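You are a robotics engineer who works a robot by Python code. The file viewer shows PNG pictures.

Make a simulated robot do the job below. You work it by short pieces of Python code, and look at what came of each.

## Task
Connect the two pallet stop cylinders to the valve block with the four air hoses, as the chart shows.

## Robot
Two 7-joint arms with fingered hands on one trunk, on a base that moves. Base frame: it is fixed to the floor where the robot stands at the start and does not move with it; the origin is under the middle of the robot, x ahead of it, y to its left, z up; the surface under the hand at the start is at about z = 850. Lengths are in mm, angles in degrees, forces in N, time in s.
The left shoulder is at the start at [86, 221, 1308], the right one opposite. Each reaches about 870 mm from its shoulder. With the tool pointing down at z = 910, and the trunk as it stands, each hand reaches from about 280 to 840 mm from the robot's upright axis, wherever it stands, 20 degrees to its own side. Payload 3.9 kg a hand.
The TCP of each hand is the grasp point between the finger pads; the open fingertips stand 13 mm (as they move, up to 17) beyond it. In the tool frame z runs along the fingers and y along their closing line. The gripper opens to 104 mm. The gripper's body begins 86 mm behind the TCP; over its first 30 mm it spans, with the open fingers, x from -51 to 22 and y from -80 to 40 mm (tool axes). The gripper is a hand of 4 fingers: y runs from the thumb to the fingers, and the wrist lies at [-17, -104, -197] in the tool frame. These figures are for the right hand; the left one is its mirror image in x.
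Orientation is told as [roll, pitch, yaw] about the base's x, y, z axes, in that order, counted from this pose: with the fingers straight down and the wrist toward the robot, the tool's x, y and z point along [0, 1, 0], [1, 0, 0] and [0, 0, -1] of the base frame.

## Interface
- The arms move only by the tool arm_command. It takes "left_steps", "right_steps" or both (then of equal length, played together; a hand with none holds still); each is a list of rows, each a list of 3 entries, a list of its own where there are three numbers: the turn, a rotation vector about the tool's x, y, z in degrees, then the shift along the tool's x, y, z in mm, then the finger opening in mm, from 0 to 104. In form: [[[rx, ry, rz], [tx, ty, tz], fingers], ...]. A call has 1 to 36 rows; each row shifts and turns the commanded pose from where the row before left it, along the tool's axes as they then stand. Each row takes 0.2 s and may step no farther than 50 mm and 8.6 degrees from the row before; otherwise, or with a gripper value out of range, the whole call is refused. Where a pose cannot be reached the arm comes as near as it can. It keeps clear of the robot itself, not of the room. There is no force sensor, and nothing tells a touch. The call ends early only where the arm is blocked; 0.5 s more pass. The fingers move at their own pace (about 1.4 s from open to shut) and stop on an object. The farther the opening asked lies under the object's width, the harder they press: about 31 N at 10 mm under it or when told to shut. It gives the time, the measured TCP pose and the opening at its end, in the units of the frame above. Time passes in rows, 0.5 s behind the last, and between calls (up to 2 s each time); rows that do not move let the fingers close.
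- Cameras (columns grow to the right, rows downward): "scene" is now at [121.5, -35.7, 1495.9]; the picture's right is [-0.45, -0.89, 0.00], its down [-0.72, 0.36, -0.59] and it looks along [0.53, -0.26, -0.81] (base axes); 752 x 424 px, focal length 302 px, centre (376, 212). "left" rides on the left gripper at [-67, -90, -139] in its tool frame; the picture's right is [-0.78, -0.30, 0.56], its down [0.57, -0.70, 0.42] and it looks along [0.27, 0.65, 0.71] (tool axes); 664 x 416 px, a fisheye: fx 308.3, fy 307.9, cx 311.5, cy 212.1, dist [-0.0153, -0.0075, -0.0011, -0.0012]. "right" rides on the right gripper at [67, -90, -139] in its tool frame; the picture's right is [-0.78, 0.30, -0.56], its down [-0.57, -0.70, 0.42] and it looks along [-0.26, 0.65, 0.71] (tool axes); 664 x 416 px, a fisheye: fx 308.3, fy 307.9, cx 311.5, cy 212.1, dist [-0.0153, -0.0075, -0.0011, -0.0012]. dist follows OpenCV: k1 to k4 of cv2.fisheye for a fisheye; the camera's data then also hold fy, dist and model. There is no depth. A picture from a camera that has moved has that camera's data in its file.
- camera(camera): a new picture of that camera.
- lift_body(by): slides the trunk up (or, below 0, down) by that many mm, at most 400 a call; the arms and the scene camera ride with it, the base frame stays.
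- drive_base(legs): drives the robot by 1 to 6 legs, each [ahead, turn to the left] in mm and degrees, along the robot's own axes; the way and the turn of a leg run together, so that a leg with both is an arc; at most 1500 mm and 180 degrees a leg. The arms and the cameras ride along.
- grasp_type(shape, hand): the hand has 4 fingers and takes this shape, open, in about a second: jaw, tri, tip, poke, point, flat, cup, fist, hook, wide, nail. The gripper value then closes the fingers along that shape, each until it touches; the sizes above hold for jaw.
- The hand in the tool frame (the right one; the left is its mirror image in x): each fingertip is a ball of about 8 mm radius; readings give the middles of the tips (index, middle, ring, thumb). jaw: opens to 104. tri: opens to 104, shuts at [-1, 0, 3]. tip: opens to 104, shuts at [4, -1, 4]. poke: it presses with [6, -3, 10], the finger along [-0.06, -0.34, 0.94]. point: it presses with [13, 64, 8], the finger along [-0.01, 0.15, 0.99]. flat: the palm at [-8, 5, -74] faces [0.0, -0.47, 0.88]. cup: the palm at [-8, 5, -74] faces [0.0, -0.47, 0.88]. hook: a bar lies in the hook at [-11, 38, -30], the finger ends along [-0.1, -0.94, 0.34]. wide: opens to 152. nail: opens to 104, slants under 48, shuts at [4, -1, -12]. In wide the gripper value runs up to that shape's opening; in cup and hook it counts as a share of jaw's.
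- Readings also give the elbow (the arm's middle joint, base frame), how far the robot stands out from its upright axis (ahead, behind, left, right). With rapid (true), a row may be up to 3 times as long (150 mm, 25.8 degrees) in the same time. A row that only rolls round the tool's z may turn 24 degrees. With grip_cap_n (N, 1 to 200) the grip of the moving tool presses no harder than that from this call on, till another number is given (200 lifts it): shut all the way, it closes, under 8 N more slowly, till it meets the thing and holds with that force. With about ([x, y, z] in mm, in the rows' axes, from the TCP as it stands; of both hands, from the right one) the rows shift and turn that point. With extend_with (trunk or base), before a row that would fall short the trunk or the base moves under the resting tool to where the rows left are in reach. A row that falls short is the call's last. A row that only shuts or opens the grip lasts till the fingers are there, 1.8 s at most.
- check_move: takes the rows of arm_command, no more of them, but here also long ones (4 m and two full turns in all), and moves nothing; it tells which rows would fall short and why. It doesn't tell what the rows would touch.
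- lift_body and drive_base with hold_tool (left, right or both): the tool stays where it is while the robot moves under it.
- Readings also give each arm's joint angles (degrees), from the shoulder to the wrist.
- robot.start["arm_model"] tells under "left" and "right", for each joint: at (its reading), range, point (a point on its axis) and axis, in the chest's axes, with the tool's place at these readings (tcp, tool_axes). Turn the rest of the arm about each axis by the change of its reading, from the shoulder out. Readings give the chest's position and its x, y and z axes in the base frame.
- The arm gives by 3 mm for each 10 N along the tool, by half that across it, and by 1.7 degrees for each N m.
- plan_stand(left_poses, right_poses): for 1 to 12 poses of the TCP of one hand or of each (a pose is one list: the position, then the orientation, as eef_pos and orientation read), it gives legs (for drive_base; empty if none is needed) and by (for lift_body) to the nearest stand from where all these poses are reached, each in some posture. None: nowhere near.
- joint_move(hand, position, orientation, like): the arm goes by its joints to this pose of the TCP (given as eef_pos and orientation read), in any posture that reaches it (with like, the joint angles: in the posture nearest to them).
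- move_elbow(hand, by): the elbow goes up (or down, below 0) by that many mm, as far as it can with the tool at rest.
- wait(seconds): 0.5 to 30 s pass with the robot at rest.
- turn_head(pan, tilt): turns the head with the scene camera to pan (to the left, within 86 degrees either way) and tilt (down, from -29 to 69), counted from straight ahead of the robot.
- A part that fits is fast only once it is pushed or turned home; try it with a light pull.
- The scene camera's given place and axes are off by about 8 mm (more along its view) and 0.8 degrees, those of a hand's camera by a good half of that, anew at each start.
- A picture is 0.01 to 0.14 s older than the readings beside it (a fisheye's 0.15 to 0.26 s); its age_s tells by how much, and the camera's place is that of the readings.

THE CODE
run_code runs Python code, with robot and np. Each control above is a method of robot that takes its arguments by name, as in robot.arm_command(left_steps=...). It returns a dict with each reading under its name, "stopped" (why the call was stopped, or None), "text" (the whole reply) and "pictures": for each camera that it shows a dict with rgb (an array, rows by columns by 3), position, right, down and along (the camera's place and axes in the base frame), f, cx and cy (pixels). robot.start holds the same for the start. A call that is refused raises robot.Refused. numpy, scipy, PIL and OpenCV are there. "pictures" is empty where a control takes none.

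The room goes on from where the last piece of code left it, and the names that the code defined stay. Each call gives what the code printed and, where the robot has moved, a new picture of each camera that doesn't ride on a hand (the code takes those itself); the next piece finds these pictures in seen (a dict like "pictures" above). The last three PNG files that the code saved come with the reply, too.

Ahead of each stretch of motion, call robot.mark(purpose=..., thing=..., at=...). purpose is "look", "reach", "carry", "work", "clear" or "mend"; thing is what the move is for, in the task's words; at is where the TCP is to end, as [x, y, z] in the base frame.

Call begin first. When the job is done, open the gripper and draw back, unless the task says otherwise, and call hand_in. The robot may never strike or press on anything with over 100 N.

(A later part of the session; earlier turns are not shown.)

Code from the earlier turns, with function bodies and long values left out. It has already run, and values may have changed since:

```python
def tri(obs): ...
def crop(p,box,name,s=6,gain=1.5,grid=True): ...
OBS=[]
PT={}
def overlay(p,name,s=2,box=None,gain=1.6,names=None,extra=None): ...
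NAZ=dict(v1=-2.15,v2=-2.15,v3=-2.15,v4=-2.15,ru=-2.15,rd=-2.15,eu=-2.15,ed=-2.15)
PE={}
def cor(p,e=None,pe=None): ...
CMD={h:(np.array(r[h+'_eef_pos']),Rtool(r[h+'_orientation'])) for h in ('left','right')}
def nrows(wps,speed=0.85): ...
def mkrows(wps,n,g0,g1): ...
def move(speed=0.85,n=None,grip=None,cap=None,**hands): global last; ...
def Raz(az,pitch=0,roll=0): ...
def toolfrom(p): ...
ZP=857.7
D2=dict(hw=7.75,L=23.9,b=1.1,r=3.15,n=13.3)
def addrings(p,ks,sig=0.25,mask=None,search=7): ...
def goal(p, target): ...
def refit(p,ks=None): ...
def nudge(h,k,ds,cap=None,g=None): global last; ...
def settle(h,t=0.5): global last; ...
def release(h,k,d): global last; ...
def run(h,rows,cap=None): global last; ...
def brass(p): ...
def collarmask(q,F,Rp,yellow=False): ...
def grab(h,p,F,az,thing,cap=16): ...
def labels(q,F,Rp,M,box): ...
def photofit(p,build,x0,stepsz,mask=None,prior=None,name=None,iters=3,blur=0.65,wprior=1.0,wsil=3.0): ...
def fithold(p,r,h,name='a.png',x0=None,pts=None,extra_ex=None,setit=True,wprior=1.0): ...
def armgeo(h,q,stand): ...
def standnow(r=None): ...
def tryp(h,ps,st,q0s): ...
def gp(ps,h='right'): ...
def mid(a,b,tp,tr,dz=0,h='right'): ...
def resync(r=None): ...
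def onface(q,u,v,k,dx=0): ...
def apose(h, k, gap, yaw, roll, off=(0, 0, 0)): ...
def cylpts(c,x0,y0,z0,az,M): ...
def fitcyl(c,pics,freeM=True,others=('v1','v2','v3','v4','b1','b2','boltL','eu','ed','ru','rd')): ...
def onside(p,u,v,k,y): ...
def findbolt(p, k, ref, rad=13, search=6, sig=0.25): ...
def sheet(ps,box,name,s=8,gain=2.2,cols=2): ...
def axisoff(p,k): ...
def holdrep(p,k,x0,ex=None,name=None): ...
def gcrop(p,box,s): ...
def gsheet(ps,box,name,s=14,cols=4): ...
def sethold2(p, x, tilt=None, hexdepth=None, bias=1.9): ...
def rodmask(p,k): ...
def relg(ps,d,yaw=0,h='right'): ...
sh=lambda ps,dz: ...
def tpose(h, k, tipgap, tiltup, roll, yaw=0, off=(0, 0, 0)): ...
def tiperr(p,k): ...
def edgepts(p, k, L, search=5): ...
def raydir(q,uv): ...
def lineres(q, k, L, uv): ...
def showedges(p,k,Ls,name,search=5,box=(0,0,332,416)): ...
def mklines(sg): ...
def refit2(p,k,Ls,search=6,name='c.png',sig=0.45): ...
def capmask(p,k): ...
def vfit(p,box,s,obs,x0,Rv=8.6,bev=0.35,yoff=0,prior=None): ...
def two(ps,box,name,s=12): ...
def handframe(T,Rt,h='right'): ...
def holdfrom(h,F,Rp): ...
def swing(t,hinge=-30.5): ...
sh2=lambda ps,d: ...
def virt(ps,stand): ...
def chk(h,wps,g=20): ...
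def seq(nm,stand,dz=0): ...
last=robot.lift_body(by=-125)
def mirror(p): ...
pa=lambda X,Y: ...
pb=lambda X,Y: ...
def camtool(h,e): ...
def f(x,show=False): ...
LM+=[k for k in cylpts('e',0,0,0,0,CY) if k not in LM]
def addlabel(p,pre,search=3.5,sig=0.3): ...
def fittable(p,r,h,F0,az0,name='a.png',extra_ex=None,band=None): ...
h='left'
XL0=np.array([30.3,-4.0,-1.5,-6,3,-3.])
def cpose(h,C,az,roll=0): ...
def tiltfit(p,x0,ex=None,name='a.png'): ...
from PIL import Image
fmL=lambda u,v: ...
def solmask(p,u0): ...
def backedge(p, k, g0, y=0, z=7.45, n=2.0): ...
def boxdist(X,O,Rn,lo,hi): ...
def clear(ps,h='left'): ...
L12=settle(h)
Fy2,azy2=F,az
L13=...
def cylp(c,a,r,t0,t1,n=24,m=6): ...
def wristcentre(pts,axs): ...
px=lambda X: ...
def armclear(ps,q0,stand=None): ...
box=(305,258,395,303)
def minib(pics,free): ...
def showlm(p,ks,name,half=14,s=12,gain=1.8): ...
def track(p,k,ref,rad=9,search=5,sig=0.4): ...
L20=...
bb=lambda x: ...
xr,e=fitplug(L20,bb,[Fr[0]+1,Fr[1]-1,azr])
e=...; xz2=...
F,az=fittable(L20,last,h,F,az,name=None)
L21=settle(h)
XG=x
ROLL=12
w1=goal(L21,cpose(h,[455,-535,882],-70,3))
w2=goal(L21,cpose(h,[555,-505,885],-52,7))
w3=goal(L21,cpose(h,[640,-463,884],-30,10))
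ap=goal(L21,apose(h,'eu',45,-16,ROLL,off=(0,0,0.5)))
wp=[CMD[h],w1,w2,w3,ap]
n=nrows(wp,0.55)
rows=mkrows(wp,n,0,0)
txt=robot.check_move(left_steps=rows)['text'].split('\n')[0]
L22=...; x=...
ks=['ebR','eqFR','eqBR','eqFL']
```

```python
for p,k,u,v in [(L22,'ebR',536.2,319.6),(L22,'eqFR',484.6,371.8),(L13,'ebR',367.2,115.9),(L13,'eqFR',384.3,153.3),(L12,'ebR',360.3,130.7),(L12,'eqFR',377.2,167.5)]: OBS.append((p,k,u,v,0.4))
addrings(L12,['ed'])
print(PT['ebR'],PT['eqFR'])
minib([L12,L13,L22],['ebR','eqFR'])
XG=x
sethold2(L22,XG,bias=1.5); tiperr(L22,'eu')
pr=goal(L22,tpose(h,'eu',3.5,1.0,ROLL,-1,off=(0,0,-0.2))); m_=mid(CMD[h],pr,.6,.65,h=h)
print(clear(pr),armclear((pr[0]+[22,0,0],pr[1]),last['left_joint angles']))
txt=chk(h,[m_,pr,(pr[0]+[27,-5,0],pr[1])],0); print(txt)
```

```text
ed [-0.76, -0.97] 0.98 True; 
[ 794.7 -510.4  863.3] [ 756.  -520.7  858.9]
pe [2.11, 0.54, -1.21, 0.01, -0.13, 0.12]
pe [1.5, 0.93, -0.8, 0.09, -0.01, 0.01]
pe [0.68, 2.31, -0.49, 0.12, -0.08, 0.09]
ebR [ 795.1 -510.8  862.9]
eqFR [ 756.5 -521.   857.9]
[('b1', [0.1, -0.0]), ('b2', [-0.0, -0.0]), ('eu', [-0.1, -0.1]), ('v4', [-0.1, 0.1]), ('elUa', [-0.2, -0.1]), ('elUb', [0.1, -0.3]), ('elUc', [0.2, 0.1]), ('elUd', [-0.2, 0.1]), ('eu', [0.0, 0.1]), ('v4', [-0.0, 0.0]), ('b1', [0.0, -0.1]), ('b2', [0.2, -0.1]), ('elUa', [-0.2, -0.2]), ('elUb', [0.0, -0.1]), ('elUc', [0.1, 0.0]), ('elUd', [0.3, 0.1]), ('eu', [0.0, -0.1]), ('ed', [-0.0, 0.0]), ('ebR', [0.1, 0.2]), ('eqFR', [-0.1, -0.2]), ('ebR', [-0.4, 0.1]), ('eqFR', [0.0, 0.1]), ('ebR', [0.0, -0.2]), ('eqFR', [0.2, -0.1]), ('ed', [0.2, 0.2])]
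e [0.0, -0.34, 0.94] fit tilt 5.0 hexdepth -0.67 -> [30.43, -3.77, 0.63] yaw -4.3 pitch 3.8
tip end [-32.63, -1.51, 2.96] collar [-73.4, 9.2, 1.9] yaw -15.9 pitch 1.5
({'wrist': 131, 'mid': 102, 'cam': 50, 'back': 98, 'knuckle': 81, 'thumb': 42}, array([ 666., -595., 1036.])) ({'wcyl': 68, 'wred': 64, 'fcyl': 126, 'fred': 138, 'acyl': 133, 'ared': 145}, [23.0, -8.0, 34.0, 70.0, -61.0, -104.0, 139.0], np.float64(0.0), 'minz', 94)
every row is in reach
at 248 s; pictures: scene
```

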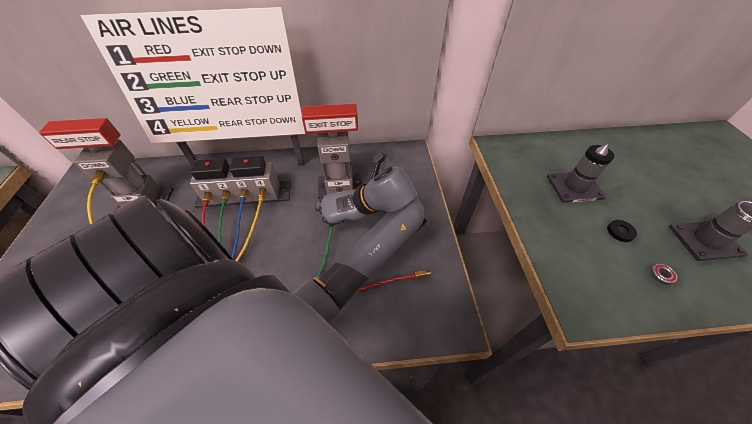

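```python
robot.mark(purpose='carry',thing='green hose plug to exit stop UP port',at=pr[0].tolist())
move(left=[m_,pr],n=6)
L23=settle(h); PE[id(L23)]=PE[id(L22)].copy()
overlay(L23,'b.png',2,names=['eu','ed','ebR','eqFR','eqBR','vcT','vpF','boltR'])
showlm(L23,['ebR','eqFR','vpF','vcT'],'a.png',gain=2.4)
two([L22,L23],box,'c.png',11)
```

```text
left [ 711.1 -453.2  870.7] dP [ 1.1 -1.9  0.7] dR [-0.19, -0.0, -0.15] w 4.2 q [13.0, 2.7, 11.6, 77.1, -40.4, -115.5, 146.5] elb [375.9, -412.5, 1026.4]
   tips [-7.8, 6.4, -11.8] [0.6, -12.7, -14.2]
t 249.4 stopped None chest [88.6, -439.8, 1300.4]
left [ 711.1 -453.1  870.7] dP [ 1.1 -1.8  0.7] dR [-0.19, -0.0, -0.15] w 4.2 q [12.9, 2.7, 11.5, 77.2, -40.4, -115.5, 146.5] elb [375.9, -412.5, 1026.4]
   tips [-7.8, 6.4, -11.8] [0.6, -12.7, -14.2]
t 249.9 stopped None chest [88.6, -439.8, 1300.4]
   chest x-axis [0.6575, -0.7534, -0.0002]
{'ebR': [484.6, 370.8], 'eqFR': [408.6, 406.3], 'vpF': [380.6, 146.5], 'vcT': [363.5, 46.6]}
at 250 s; pictures: scene, b.png, a.png, c.png
```

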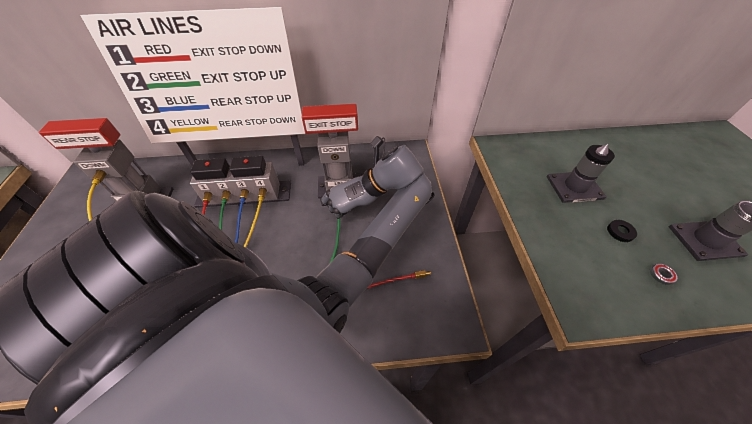

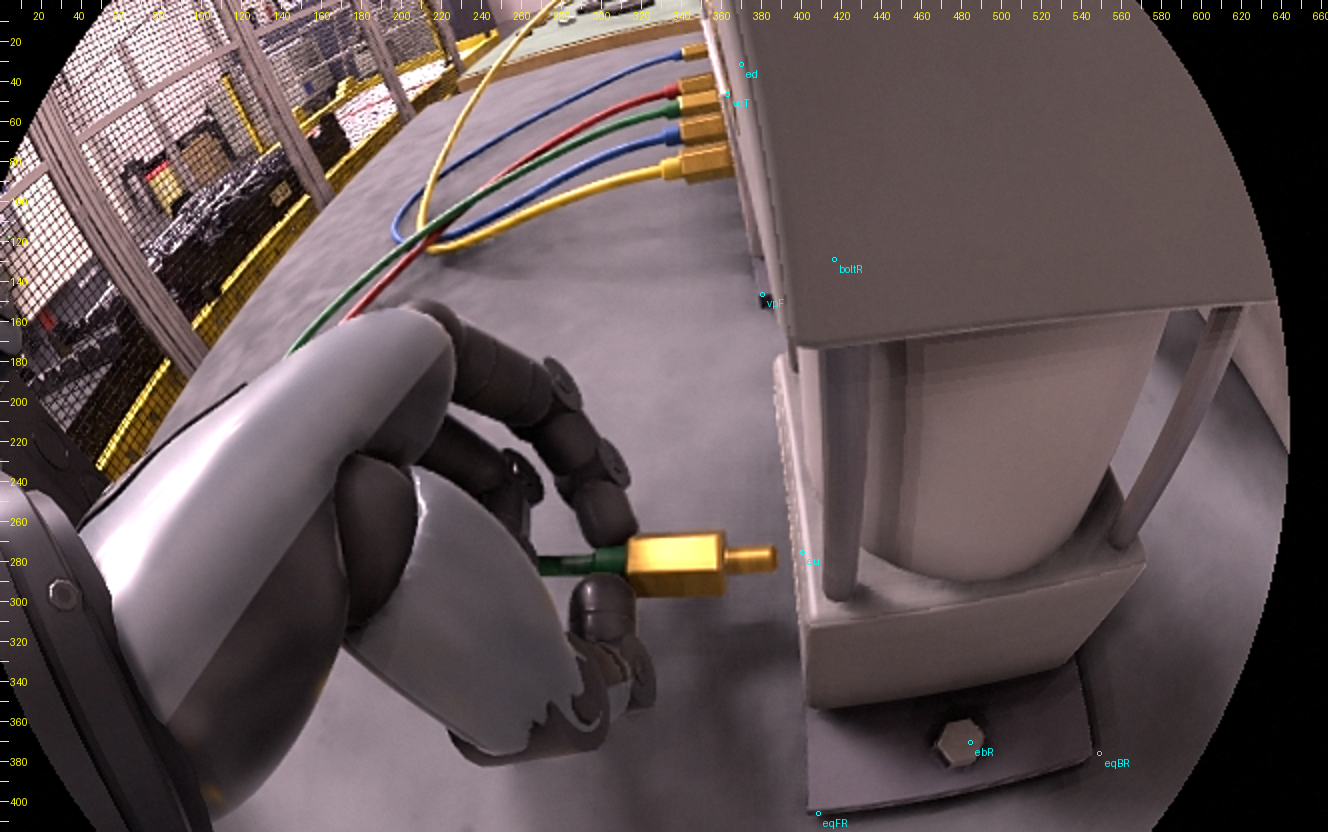

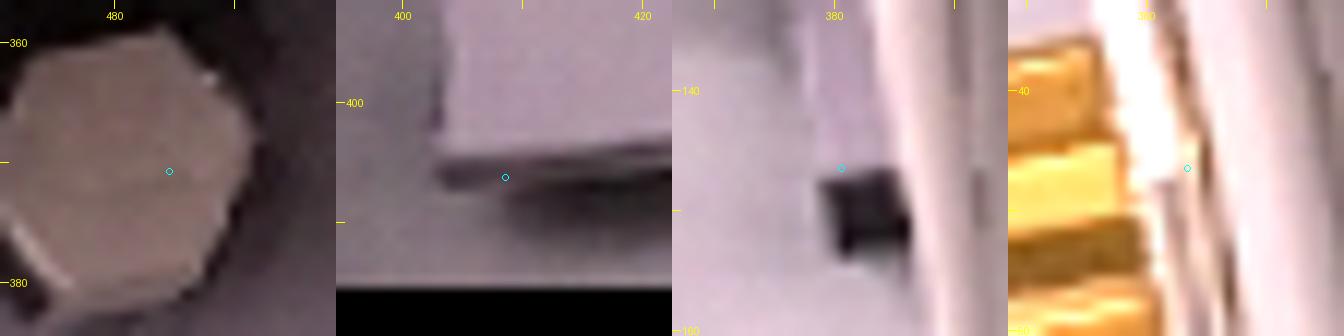

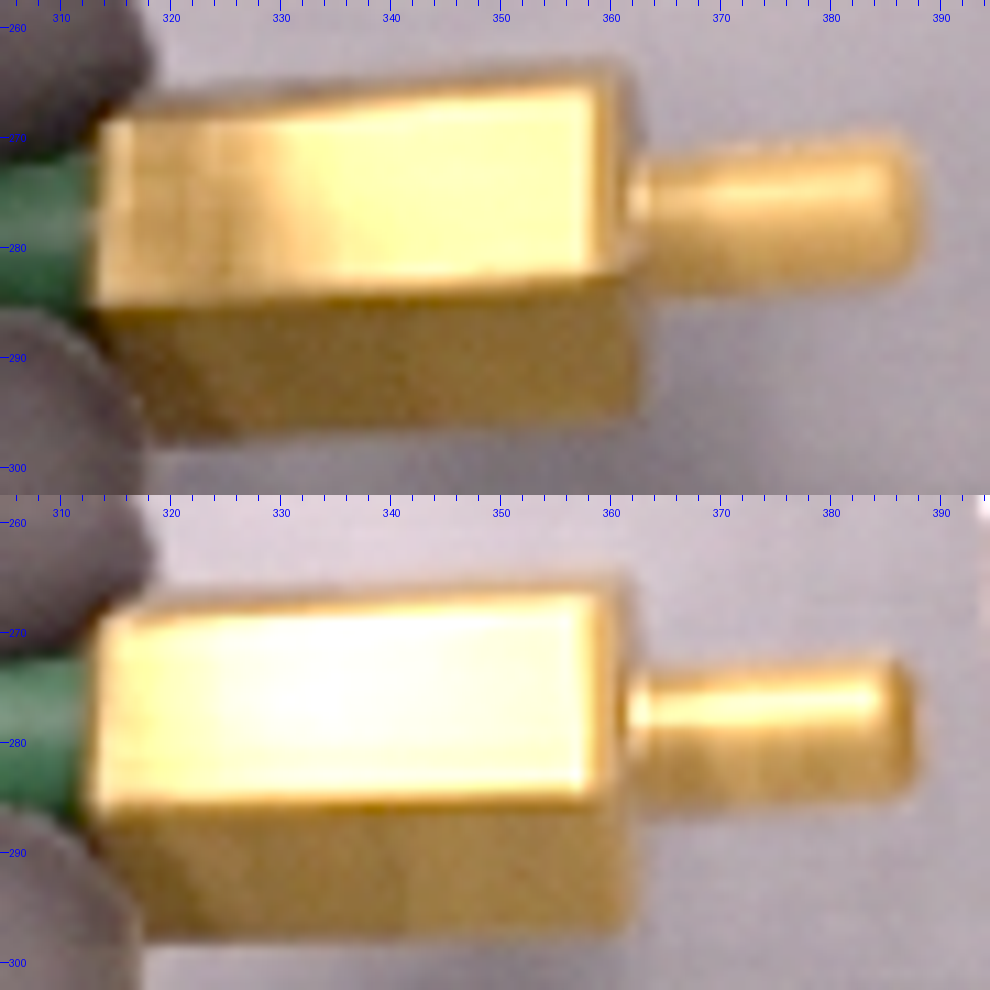

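```python
def sheetat(items,name,half=14,s=12,cols=4):
    rows_=(len(items)+cols-1)//cols; S_=Image.new('RGB',(2*half*s*cols,2*half*s*rows_))
    for i,(p,u,v,g) in enumerate(items): S_.paste(crop(p,(u-half,v-half,u+half,v+half),None,s,g),(2*half*s*(i%cols),2*half*s*(i//cols)))
    S_.save(name)
sheetat([(L22,537,136,2.2),(L22,493,280,2.2),(L22,471,326,2.4),(L22,595,219,2.6),(L23,397,174,1.8),(L23,404,314,1.8),(L23,404,354,2.2),(L23,571,279,2.2)],'a.png')
```

```text
at 250 s; pictures: a.png
```

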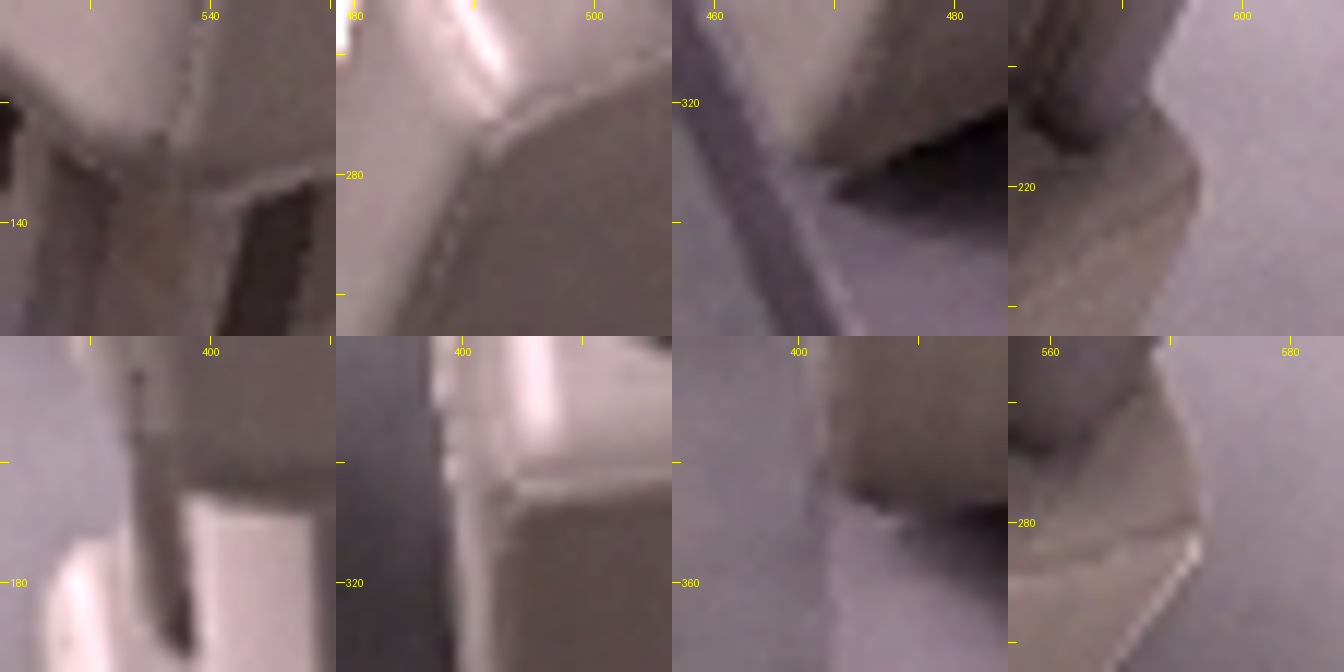

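```python
for p,k,u,v,sg_ in [(L23,'ebR',480.1,370.1,.4),(L23,'eqFR',403.4,405.3,.6),(L22,'ecT',491.9,278.6,.6),(L23,'ecT',404.2,313.8,.6),(L23,'vpF',378.8,146.7,1.5)]: OBS.append((p,k,u,v,sg_))
PT['ecT'],r_=tri([(cor(L22),491.9,278.6),(cor(L23),404.2,313.8)]); LM.append('ecT'); print(PT['ecT'],r_)
minib([L12,L13,L22,L23],['ebR','eqFR','ecT'])
print(Raz(NAZ['eu']).T@(PT['ecT']-PT['eu']))
x=holdrep(L23,'eu',XG,ex=lambda u,v:u>391,name=None); sethold2(L23,x,bias=1.5); tiperr(L23,'eu'); print(toolfrom(L23)[0]-CMD[h][0])
```

```text
[ 755.8 -496.1  917. ] [0.6, 0.6]
pe [2.13, 0.52, -1.24, 0.01, -0.13, 0.13]
pe [1.55, 0.91, -0.86, 0.09, -0.02, 0.02]
pe [0.67, 2.39, -0.48, 0.12, -0.05, 0.06]
pe [2.55, 1.33, -0.94, 0.15, -0.18, 0.1]
ebR [ 794.8 -510.8  863.2]
eqFR [ 756.2 -521.1  858.3]
ecT [ 758.1 -494.6  912.3]
[('b1', [0.1, -0.1]), ('b2', [0.0, -0.0]), ('eu', [-0.1, -0.1]), ('v4', [-0.1, 0.1]), ('elUa', [-0.2, -0.1]), ('elUb', [0.1, -0.3]), ('elUc', [0.2, 0.1]), ('elUd', [-0.2, 0.1]), ('eu', [0.0, 0.1]), ('v4', [-0.0, 0.0]), ('b1', [0.0, -0.1]), ('b2', [0.2, -0.1]), ('elUa', [-0.2, -0.2]), ('elUb', [-0.0, -0.1]), ('elUc', [0.1, 0.0]), ('elUd', [0.2, 0.1]), ('eu', [0.1, -0.0]), ('ed', [-0.0, -0.0]), ('ebR', [0.0, 0.3]), ('eqFR', [-0.2, -0.1]), ('ebR', [-0.3, 0.1]), ('eqFR', [0.1, 0.1]), ('ebR', [0.1, -0.2]), ('eqFR', [0.2, -0.1]), ('ed', [0.1, 0.2]), ('ebR', [0.0, -0.1]), ('eqFR', [0.2, -0.2]), ('ecT', [-0.1, -0.3]), ('ecT', [0.0, 0.3]), ('vpF', [-0.7, -0.7])]
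[  1.2 -35.6  31.2]
hold [30.08, -4.36, -0.09, -5.69, 3.14, -4.42] 0.302 prior [-3.16, -0.83]
   front [-17.45, -0.72, -1.3] tip [-4.16, -1.32, -1.32] collar [-46.42, 0.6, -1.27] yaw -2.6 pitch -0.1 | axis ([-0.08, -1.74, -0.37], 'yaw -3.1 pitch 2.7')
e [0.0, -0.34, 0.94] fit tilt 4.9 hexdepth 0.38 -> [30.25, -4.85, 1.34] yaw -5.7 pitch 3.1
tip end [-3.9, -1.94, -0.04] collar [-46.2, -0.2, 0.0] yaw -2.6 pitch -0.1
[ 0.6 -0.5 -1.1]
at 250 s; pictures: none, as the robot has not moved
```

```python
XG=x
robot.mark(purpose='work',thing='green hose plug into exit stop UP port',at=(CMD[h][0]+Raz(NAZ['eu'])@[7,1.7,1]).tolist())
nudge(h,'eu',[[1.2,1.7,1.0],[2,0,0],[2,0,0],[1.9,0,0]])
L24=settle(h); PE[id(L24)]=PE[id(L23)].copy()
track(L24,'ebR',L23,rad=15,search=7); refit(L24); track(L24,'ecT',L23,sig=0.6); track(L24,'eqFR',L23,rad=7,sig=0.6); refit(L24)
overlay(L24,'c.png',2,names=['eu','ed','ebR','eqFR','ecT'])
two([L23,L24],(295,245,395,305),'b.png',10)
```

```text
left [ 717.  -450.1  871.5] dP [-0.1 -0.2  0.5] dR [-0.19, -0.0, -0.15] w 4.2 q [13.7, 3.6, 12.1, 76.2, -40.0, -115.2, 146.1] elb [379.1, -408.3, 1028.6]
   tips [-7.8, 6.4, -11.8] [0.6, -12.7, -14.2]
t 251.1 stopped None chest [88.1, -439.7, 1300.4]
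left [ 717.5 -450.   871.1] dP [ 0.4 -0.1  0.1] dR [-0.16, -0.1, -0.16] w 4.3 q [13.8, 3.6, 12.1, 76.1, -40.0, -115.1, 146.2] elb [379.1, -408.3, 1028.6]
   tips [-7.8, 6.4, -11.8] [1.0, -11.9, -14.4]
t 251.6 stopped None chest [88.2, -439.7, 1300.4]
   chest x-axis [0.6576, -0.7534, 0.0001]
ebR [5.92, -0.72] 0.99; pe [-0.21, 1.64, 0.19, 0.08, 0.01, 0.02] res [-0.1, -0.1] true-cmd [ 0.6 -0.1  1.2]
ecT [1.83, -2.22] 0.93; eqFR [-0.7, 1.86] 0.87; pe [-0.96, 1.3, -0.99, 0.25, -0.3, 0.12] res [0.8, -0.2, -2.1, 1.7, 0.8, -3.0] true-cmd [ 0.5 -0.1  0.1]
at 252 s; pictures: scene, c.png, b.png
```

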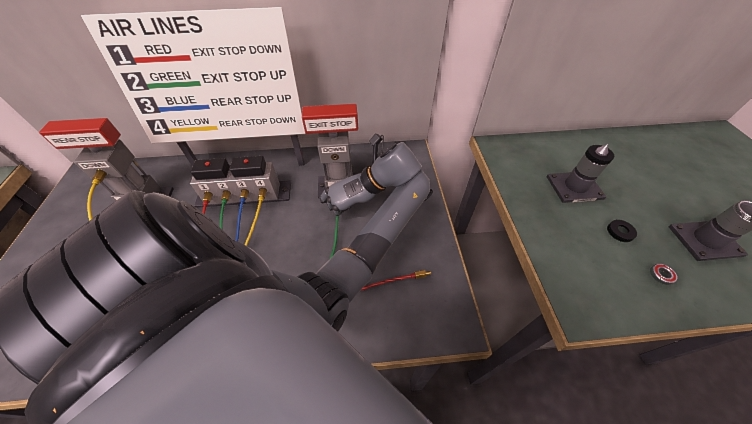

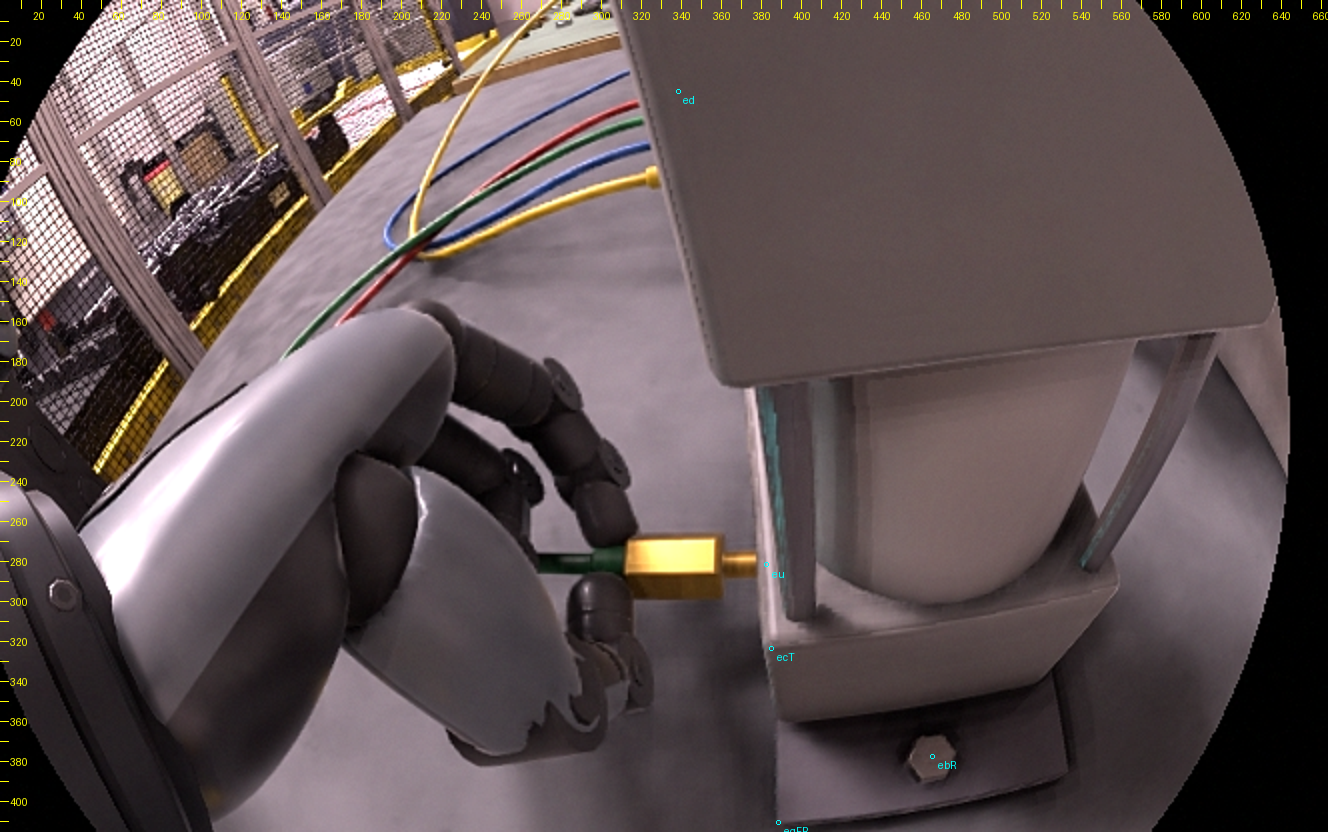

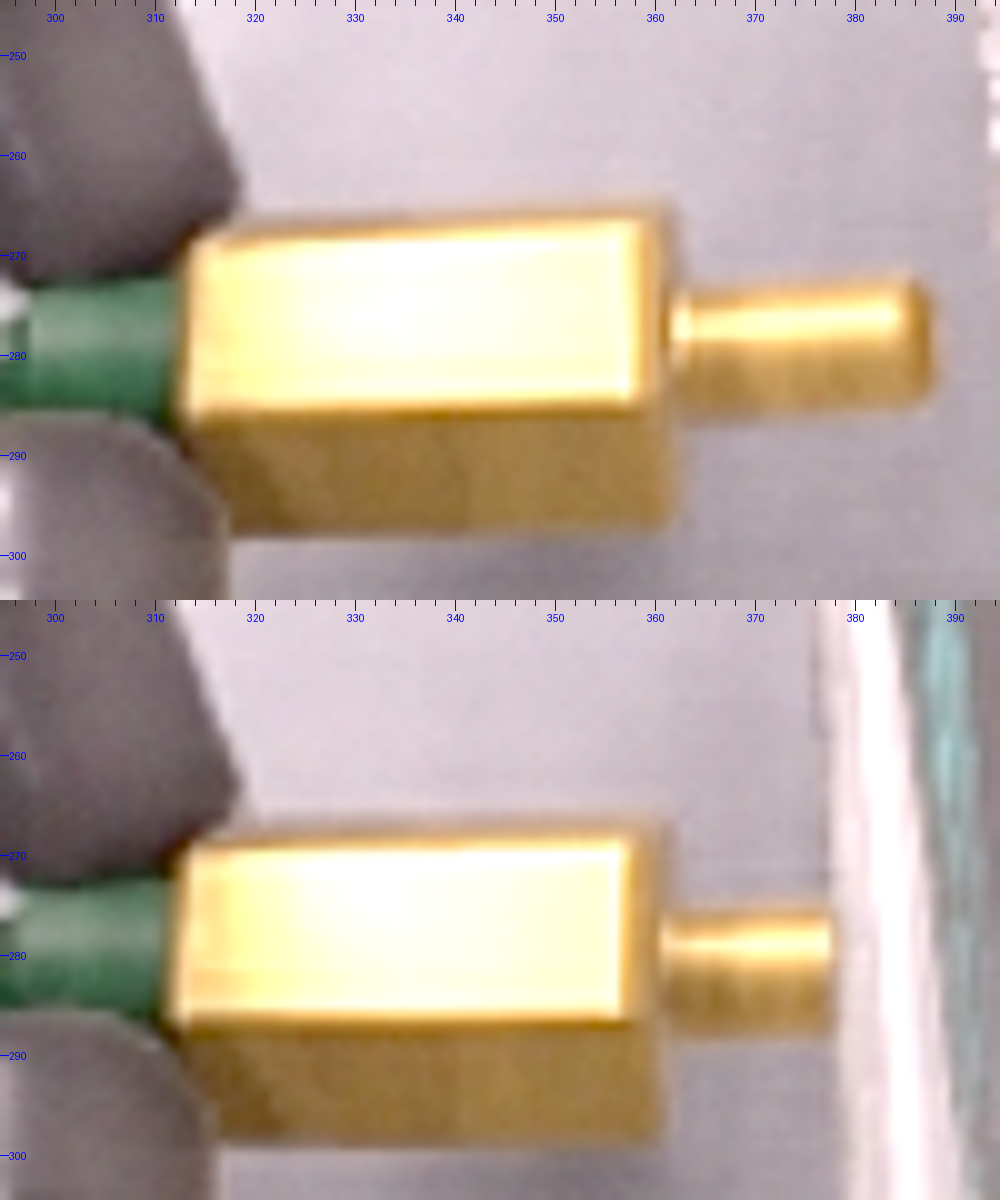

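```python
OBS[:]=[o for o in OBS if not(o[0] is L24 and o[1] in('eqFR','ecT'))]
LE=mklines(-1); LE={k:LE[k] for k in ['E2','E4','E3']}
LE['E5']=dict(o=[2.8,0,-114.2+31.5],d=1,t=(-30,20),r=2.5,n=np.array([-1.,0,0.1]))
LE['E6']=dict(o=[0,-34.5,-114.2+31.5],d=0,t=(8,60),r=2.5,n=np.array([0,-1,0.]))
for p,nm in [(L22,'a.png'),(L23,'b.png'),(L24,'c.png')]:
    showedges(p,'ed',LE,nm,7,box=(280,0,664,416)); print()
```

```text
E2 [4.3, 4.2, 3.9, 3.6, 2.3, 2.2, 2.2, 2.0, 3.5, 3.0]
E4 [-5.9, -6.0, -5.8, -5.9, -6.0, -5.0]
E5 [5.9, 1.4, 1.4, 1.4, 3.9, 1.1, 1.1, 1.0, 1.0, 1.0]
E6 [-3.7, -4.7, -3.8, -3.6, -4.4, -4.7, -4.5, -4.5, -4.3, -4.2]

E2 [6.3, 6.3, 6.0, 5.9, 5.7, 5.7, 4.2, 3.9, 3.9, 3.9, 3.6, 4.6, 3.1]
E4 [4.4, 5.7, -1.2, -1.2, -1.1, -1.2]
E5 [3.1, 3.0, 2.8, 2.5, 2.7, -5.8, -3.1, -5.1, -5.2, -5.0]
E6 [-3.9, -4.1, -4.1, -3.9, -5.3, -5.5, -5.2, -5.1, -5.2, -4.9]

E2 [5.7, 3.7, 5.2, 5.2, 4.8, 4.8, 2.6, 2.7, 2.4, 3.6, 3.6, 3.3, 3.1, 1.6]
E4 [4.5, 5.0, 5.2, 5.4, 5.8, 6.0, 6.0]
E5 [2.5, -2.0, 2.6, -6.3, -5.9, -5.4, -4.8, -4.4, -3.9, -3.4]
E6 [-4.0, -5.1, -3.7, -3.7, -5.0, -5.4, -5.0, -5.3, -4.8, -5.1]
at 252 s; pictures: a.png, b.png, c.png
```

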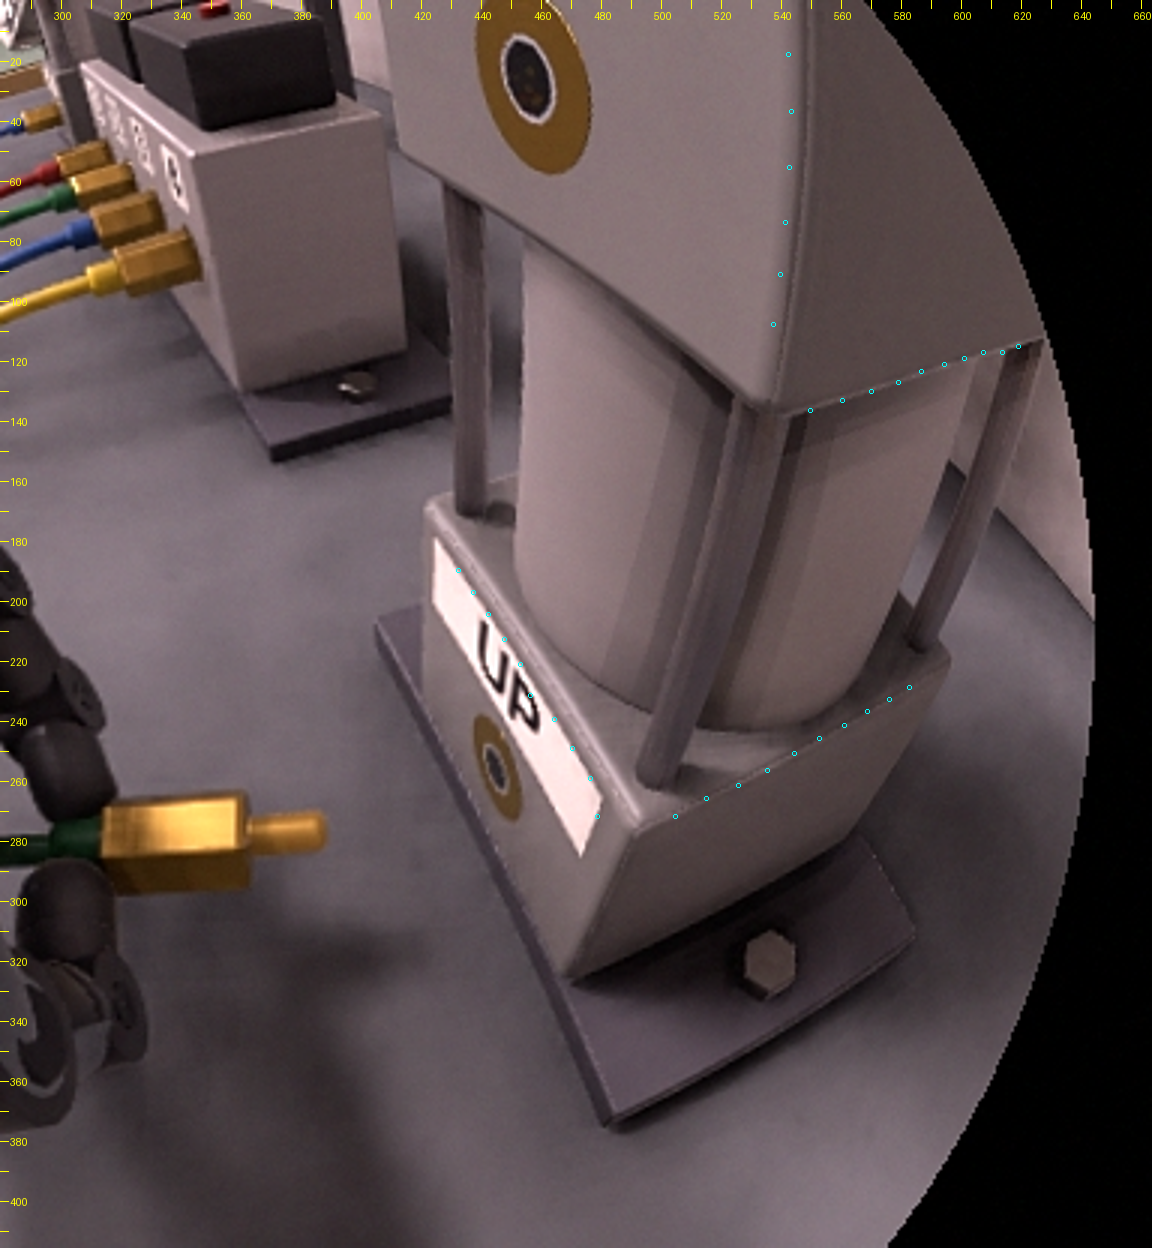

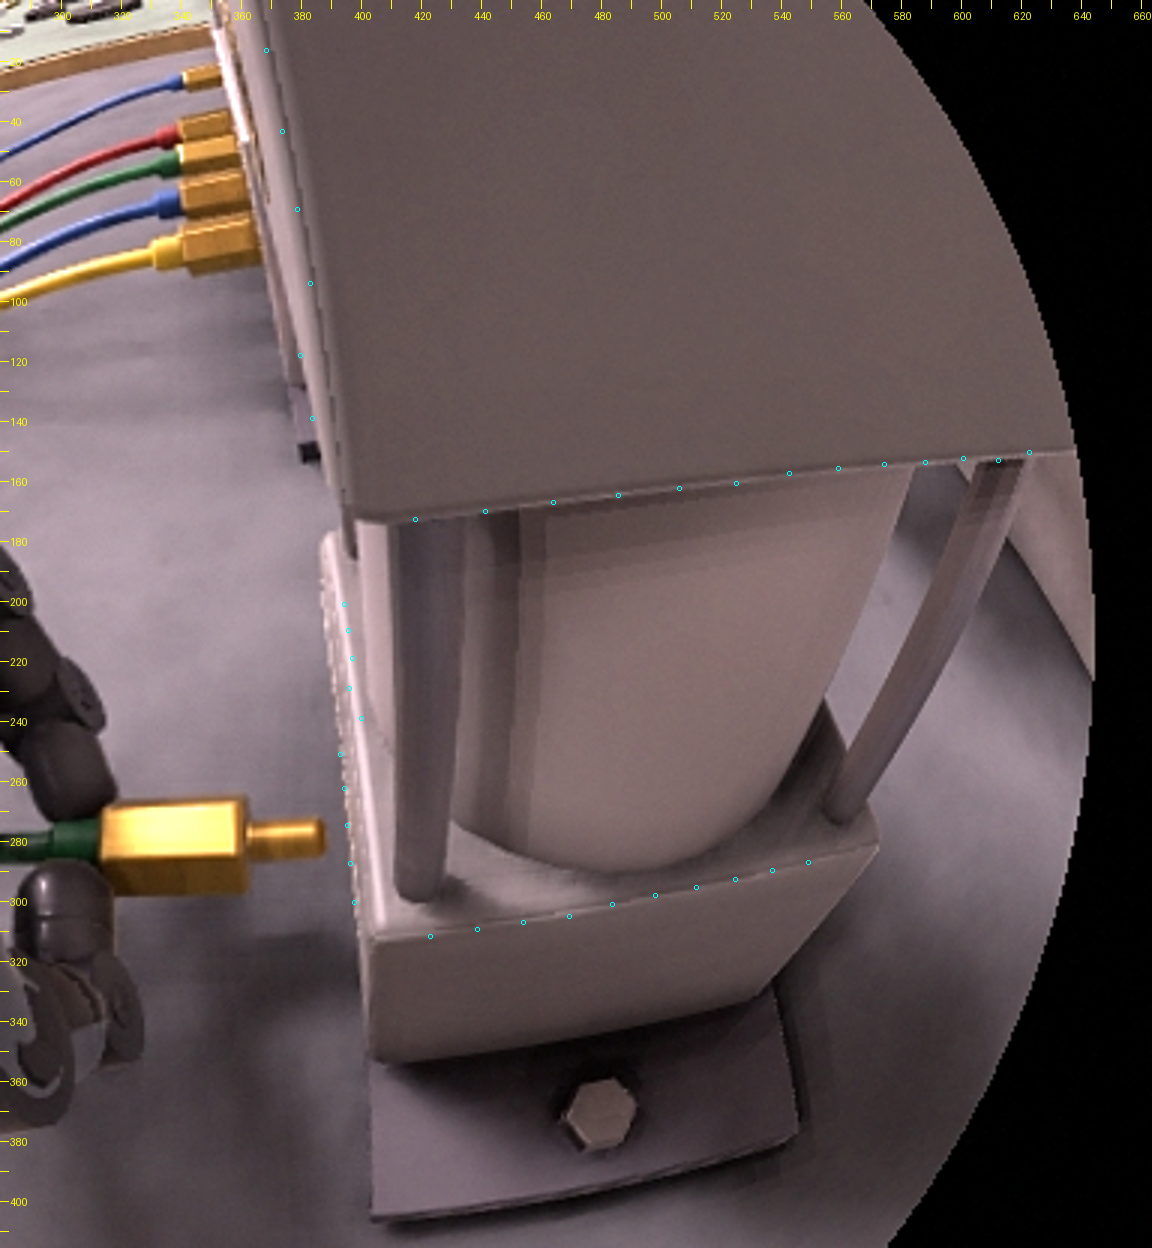

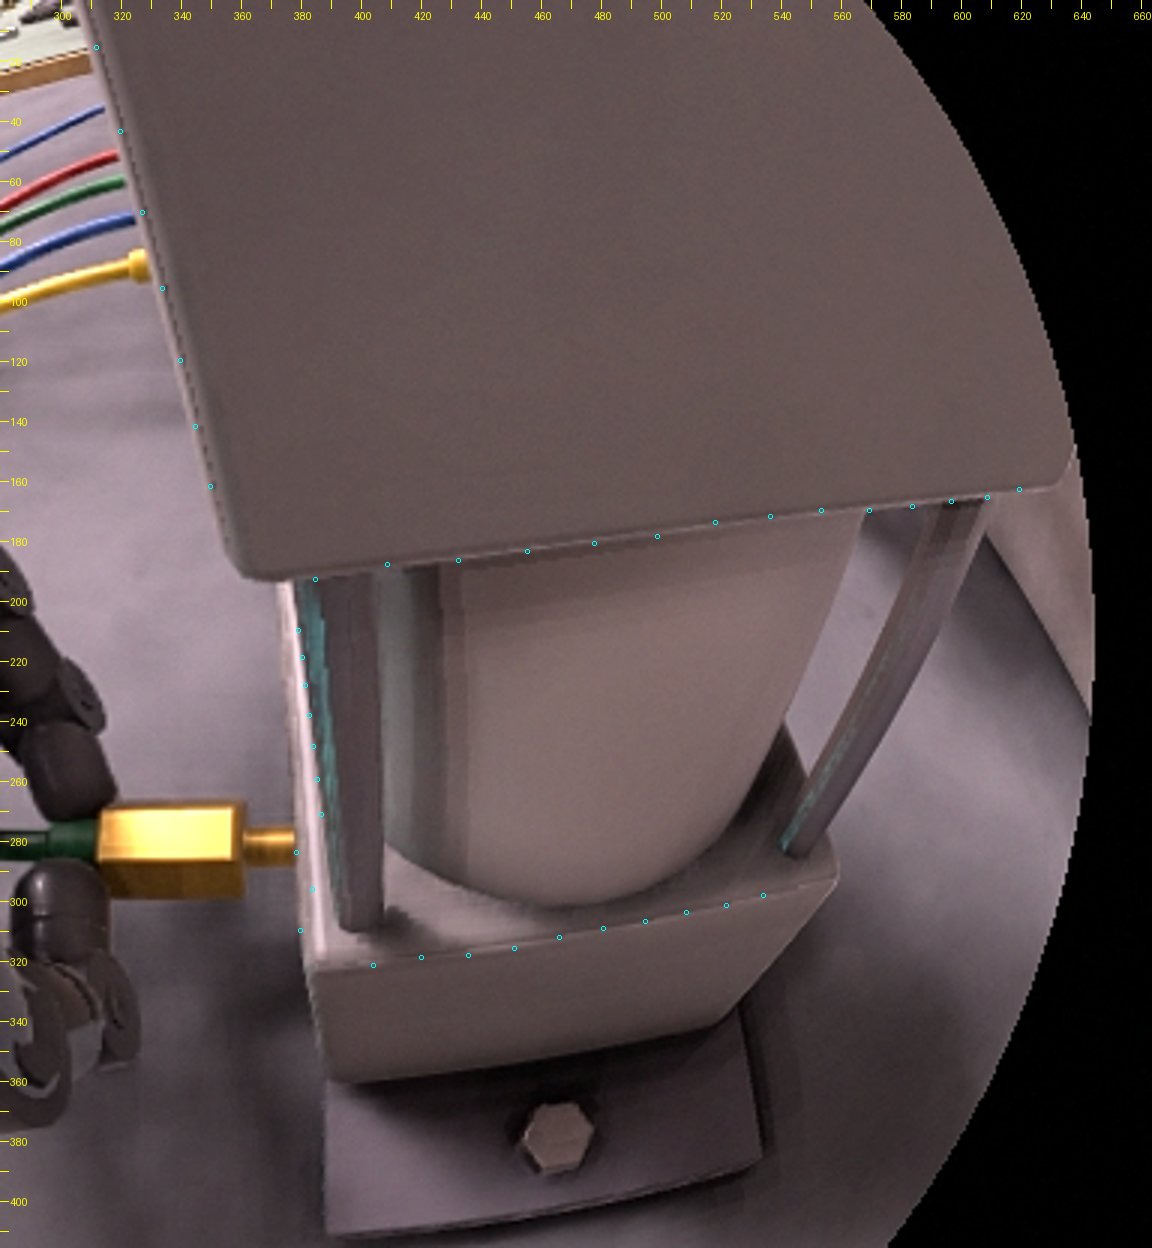

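```python
def calline(p,k,L,search=7):
    uv=edgepts(p,k,L,search); r=np.median(lineres(cor(p),k,L,uv)); L2=dict(L); L2['r']=L['r']+1; r2=np.median(lineres(cor(p),k,L2,uv)); L2['r']=L['r']+r/(r-r2); return L2
LE2={k:calline(L23,'ed',LE[k]) for k in ['E2','E6']}; print({k:round(v['r'],2) for k,v in LE2.items()})
for use in [False,True]:
    Ls=dict(LE2); 
    if use: Ls['E4']=LE['E4']
    refit2(L24,'ed',Ls,search=7,name=None)
    x=holdrep(L24,'eu',XG,ex=lambda u,v:u>375,name='a.png'); sethold2(L24,x,hexdepth=0.2); tiperr(L24,'eu')
```

```text
{'E2': np.float64(3.69), 'E6': np.float64(0.48)}
pe [0.22, 2.28, -2.08, 0.05, -0.01, 0.01] true-cmd [ 1.1  0.4 -1.1] lm [0.1, 0.7]
hold [29.22, -4.93, -1.19, -7.28, 2.13, -4.87] 0.31 prior [-2.78, -1.19]
   front [-10.7, 1.53, -1.54] tip [2.56, 0.61, -1.88] collar [-39.62, 3.55, -0.8] yaw -4.0 pitch -1.5 | axis ([-0.21, -4.53, -0.77], 'yaw -3.1 pitch 2.7')
e [0.0, -0.34, 0.94] fit tilt 4.5 hexdepth -0.38 -> [29.29, -5.12, -0.65] yaw -7.3 pitch 2.1
tip end [2.67, 0.53, -1.3] collar [-39.5, 3.3, -0.3] yaw -4.0 pitch -1.5
pe [-0.15, 2.12, -1.94, 0.1, -0.09, -0.04] true-cmd [ 1.1  0.4 -1. ] lm [0.6, 0.5]
hold [29.22, -4.93, -1.19, -7.28, 2.13, -4.87] 0.31 prior [-2.78, -1.19]
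   front [-10.81, 1.51, -1.34] tip [2.45, 0.57, -1.66] collar [-39.73, 3.54, -0.63] yaw -4.0 pitch -1.4 | axis ([-0.2, -4.56, -0.93], 'yaw -3.0 pitch 2.6')
e [0.0, -0.34, 0.94] fit tilt 4.5 hexdepth -0.38 -> [29.29, -5.12, -0.65] yaw -7.3 pitch 2.1
tip end [2.56, 0.5, -1.09] collar [-39.6, 3.3, -0.1] yaw -4.0 pitch -1.4
at 252 s; pictures: a.png
```

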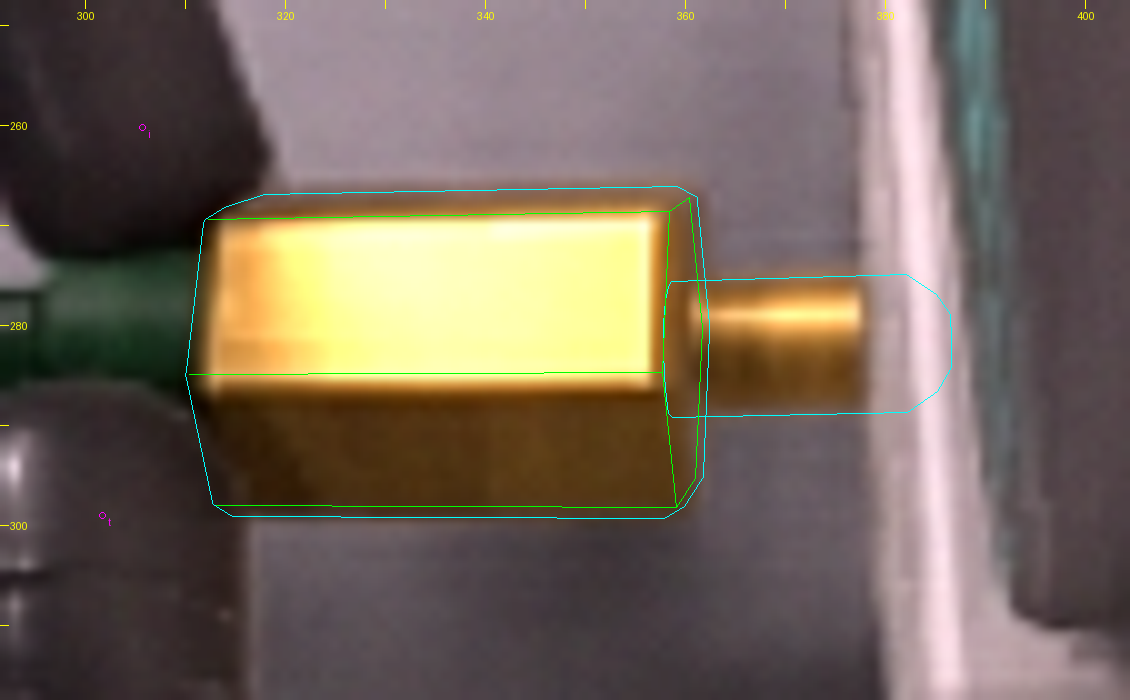

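```python
robot.mark(purpose='work',thing='green hose plug into exit stop UP port',at=(CMD[h][0]+Raz(NAZ['eu'])@[20,-6,0]).tolist())
nudge(h,'eu',[[1.8,-1.8,0],[2.4,-1.1,0],[2.4,-0.6,0],[2.4,-0.4,0]],cap=22)
L25=settle(h); PE[id(L25)]=np.array([0.5,2,-1,0.1,-0.05,0])
track(L25,'ebR',L24,rad=15,search=8); refit(L25)
Ls=dict(LE2); Ls['E4']=LE['E4']; refit2(L25,'ed',Ls,search=9,name=None)
showedges(L25,'ed',Ls,'c.png',5,box=(240,0,664,416))
print(backedge(L25,'eu',5.5,-1.5,7.2),axisoff(L25,'eu'))
two([L24,L25],(285,245,385,305),'b.png',10)
```

```text
left [ 723.6 -452.5  871.3] dP [-2.4  1.6  0.3] dR [0.13, 0.0, 0.44] w 1.3 q [15.4, 4.1, 12.7, 73.7, -39.6, -114.9, 146.8] elb [390.6, -412.9, 1031.8]
   tips [-8.1, 8.6, -11.1] [2.6, -11.0, -14.0]
t 252.8 stopped None chest [87.8, -440.4, 1300.5]
left [ 723.7 -452.6  871.2] dP [-2.3  1.5  0.2] dR [-0.06, -0.06, 0.34] w 1.3 q [15.4, 4.1, 12.7, 73.8, -39.6, -114.9, 146.8] elb [390.6, -412.9, 1031.8]
   tips [-8.1, 8.6, -11.1] [2.6, -11.0, -14.0]
t 253.3 stopped None chest [88.0, -440.4, 1300.5]
   chest x-axis [0.6577, -0.7533, 0.0013]
ebR [-0.67, -0.5] 0.98; pe [0.6, 1.47, 0.34, 0.08, -0.04, 0.01] res [0.0, -0.1] true-cmd [-2.6  2.3  1.4]
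pe [0.74, 1.65, -1.86, 0.17, -0.08, -0.03] true-cmd [-2.2  2.8 -0.7] lm [0.6, -0.1]
E2 [-0.2, 0.5, 0.4, -0.0, 0.4, -1.3, 0.6, -1.3, -1.1, -1.0, 0.6, 0.5, 0.5, -0.8]
E6 [1.1, 0.2, -2.4, 1.4, 0.1, -0.3, 0.1, -0.4, 0.1, 0.3]
E4 [-0.2, -0.3, -0.2, -0.2, 0.2, 0.1, 0.4]
[6.  5.8 5.8 5.8 5.9] ([-0.11, -2.95, -1.54], 'yaw -3.5 pitch 2.9')
at 253 s; pictures: scene, c.png, b.png
```

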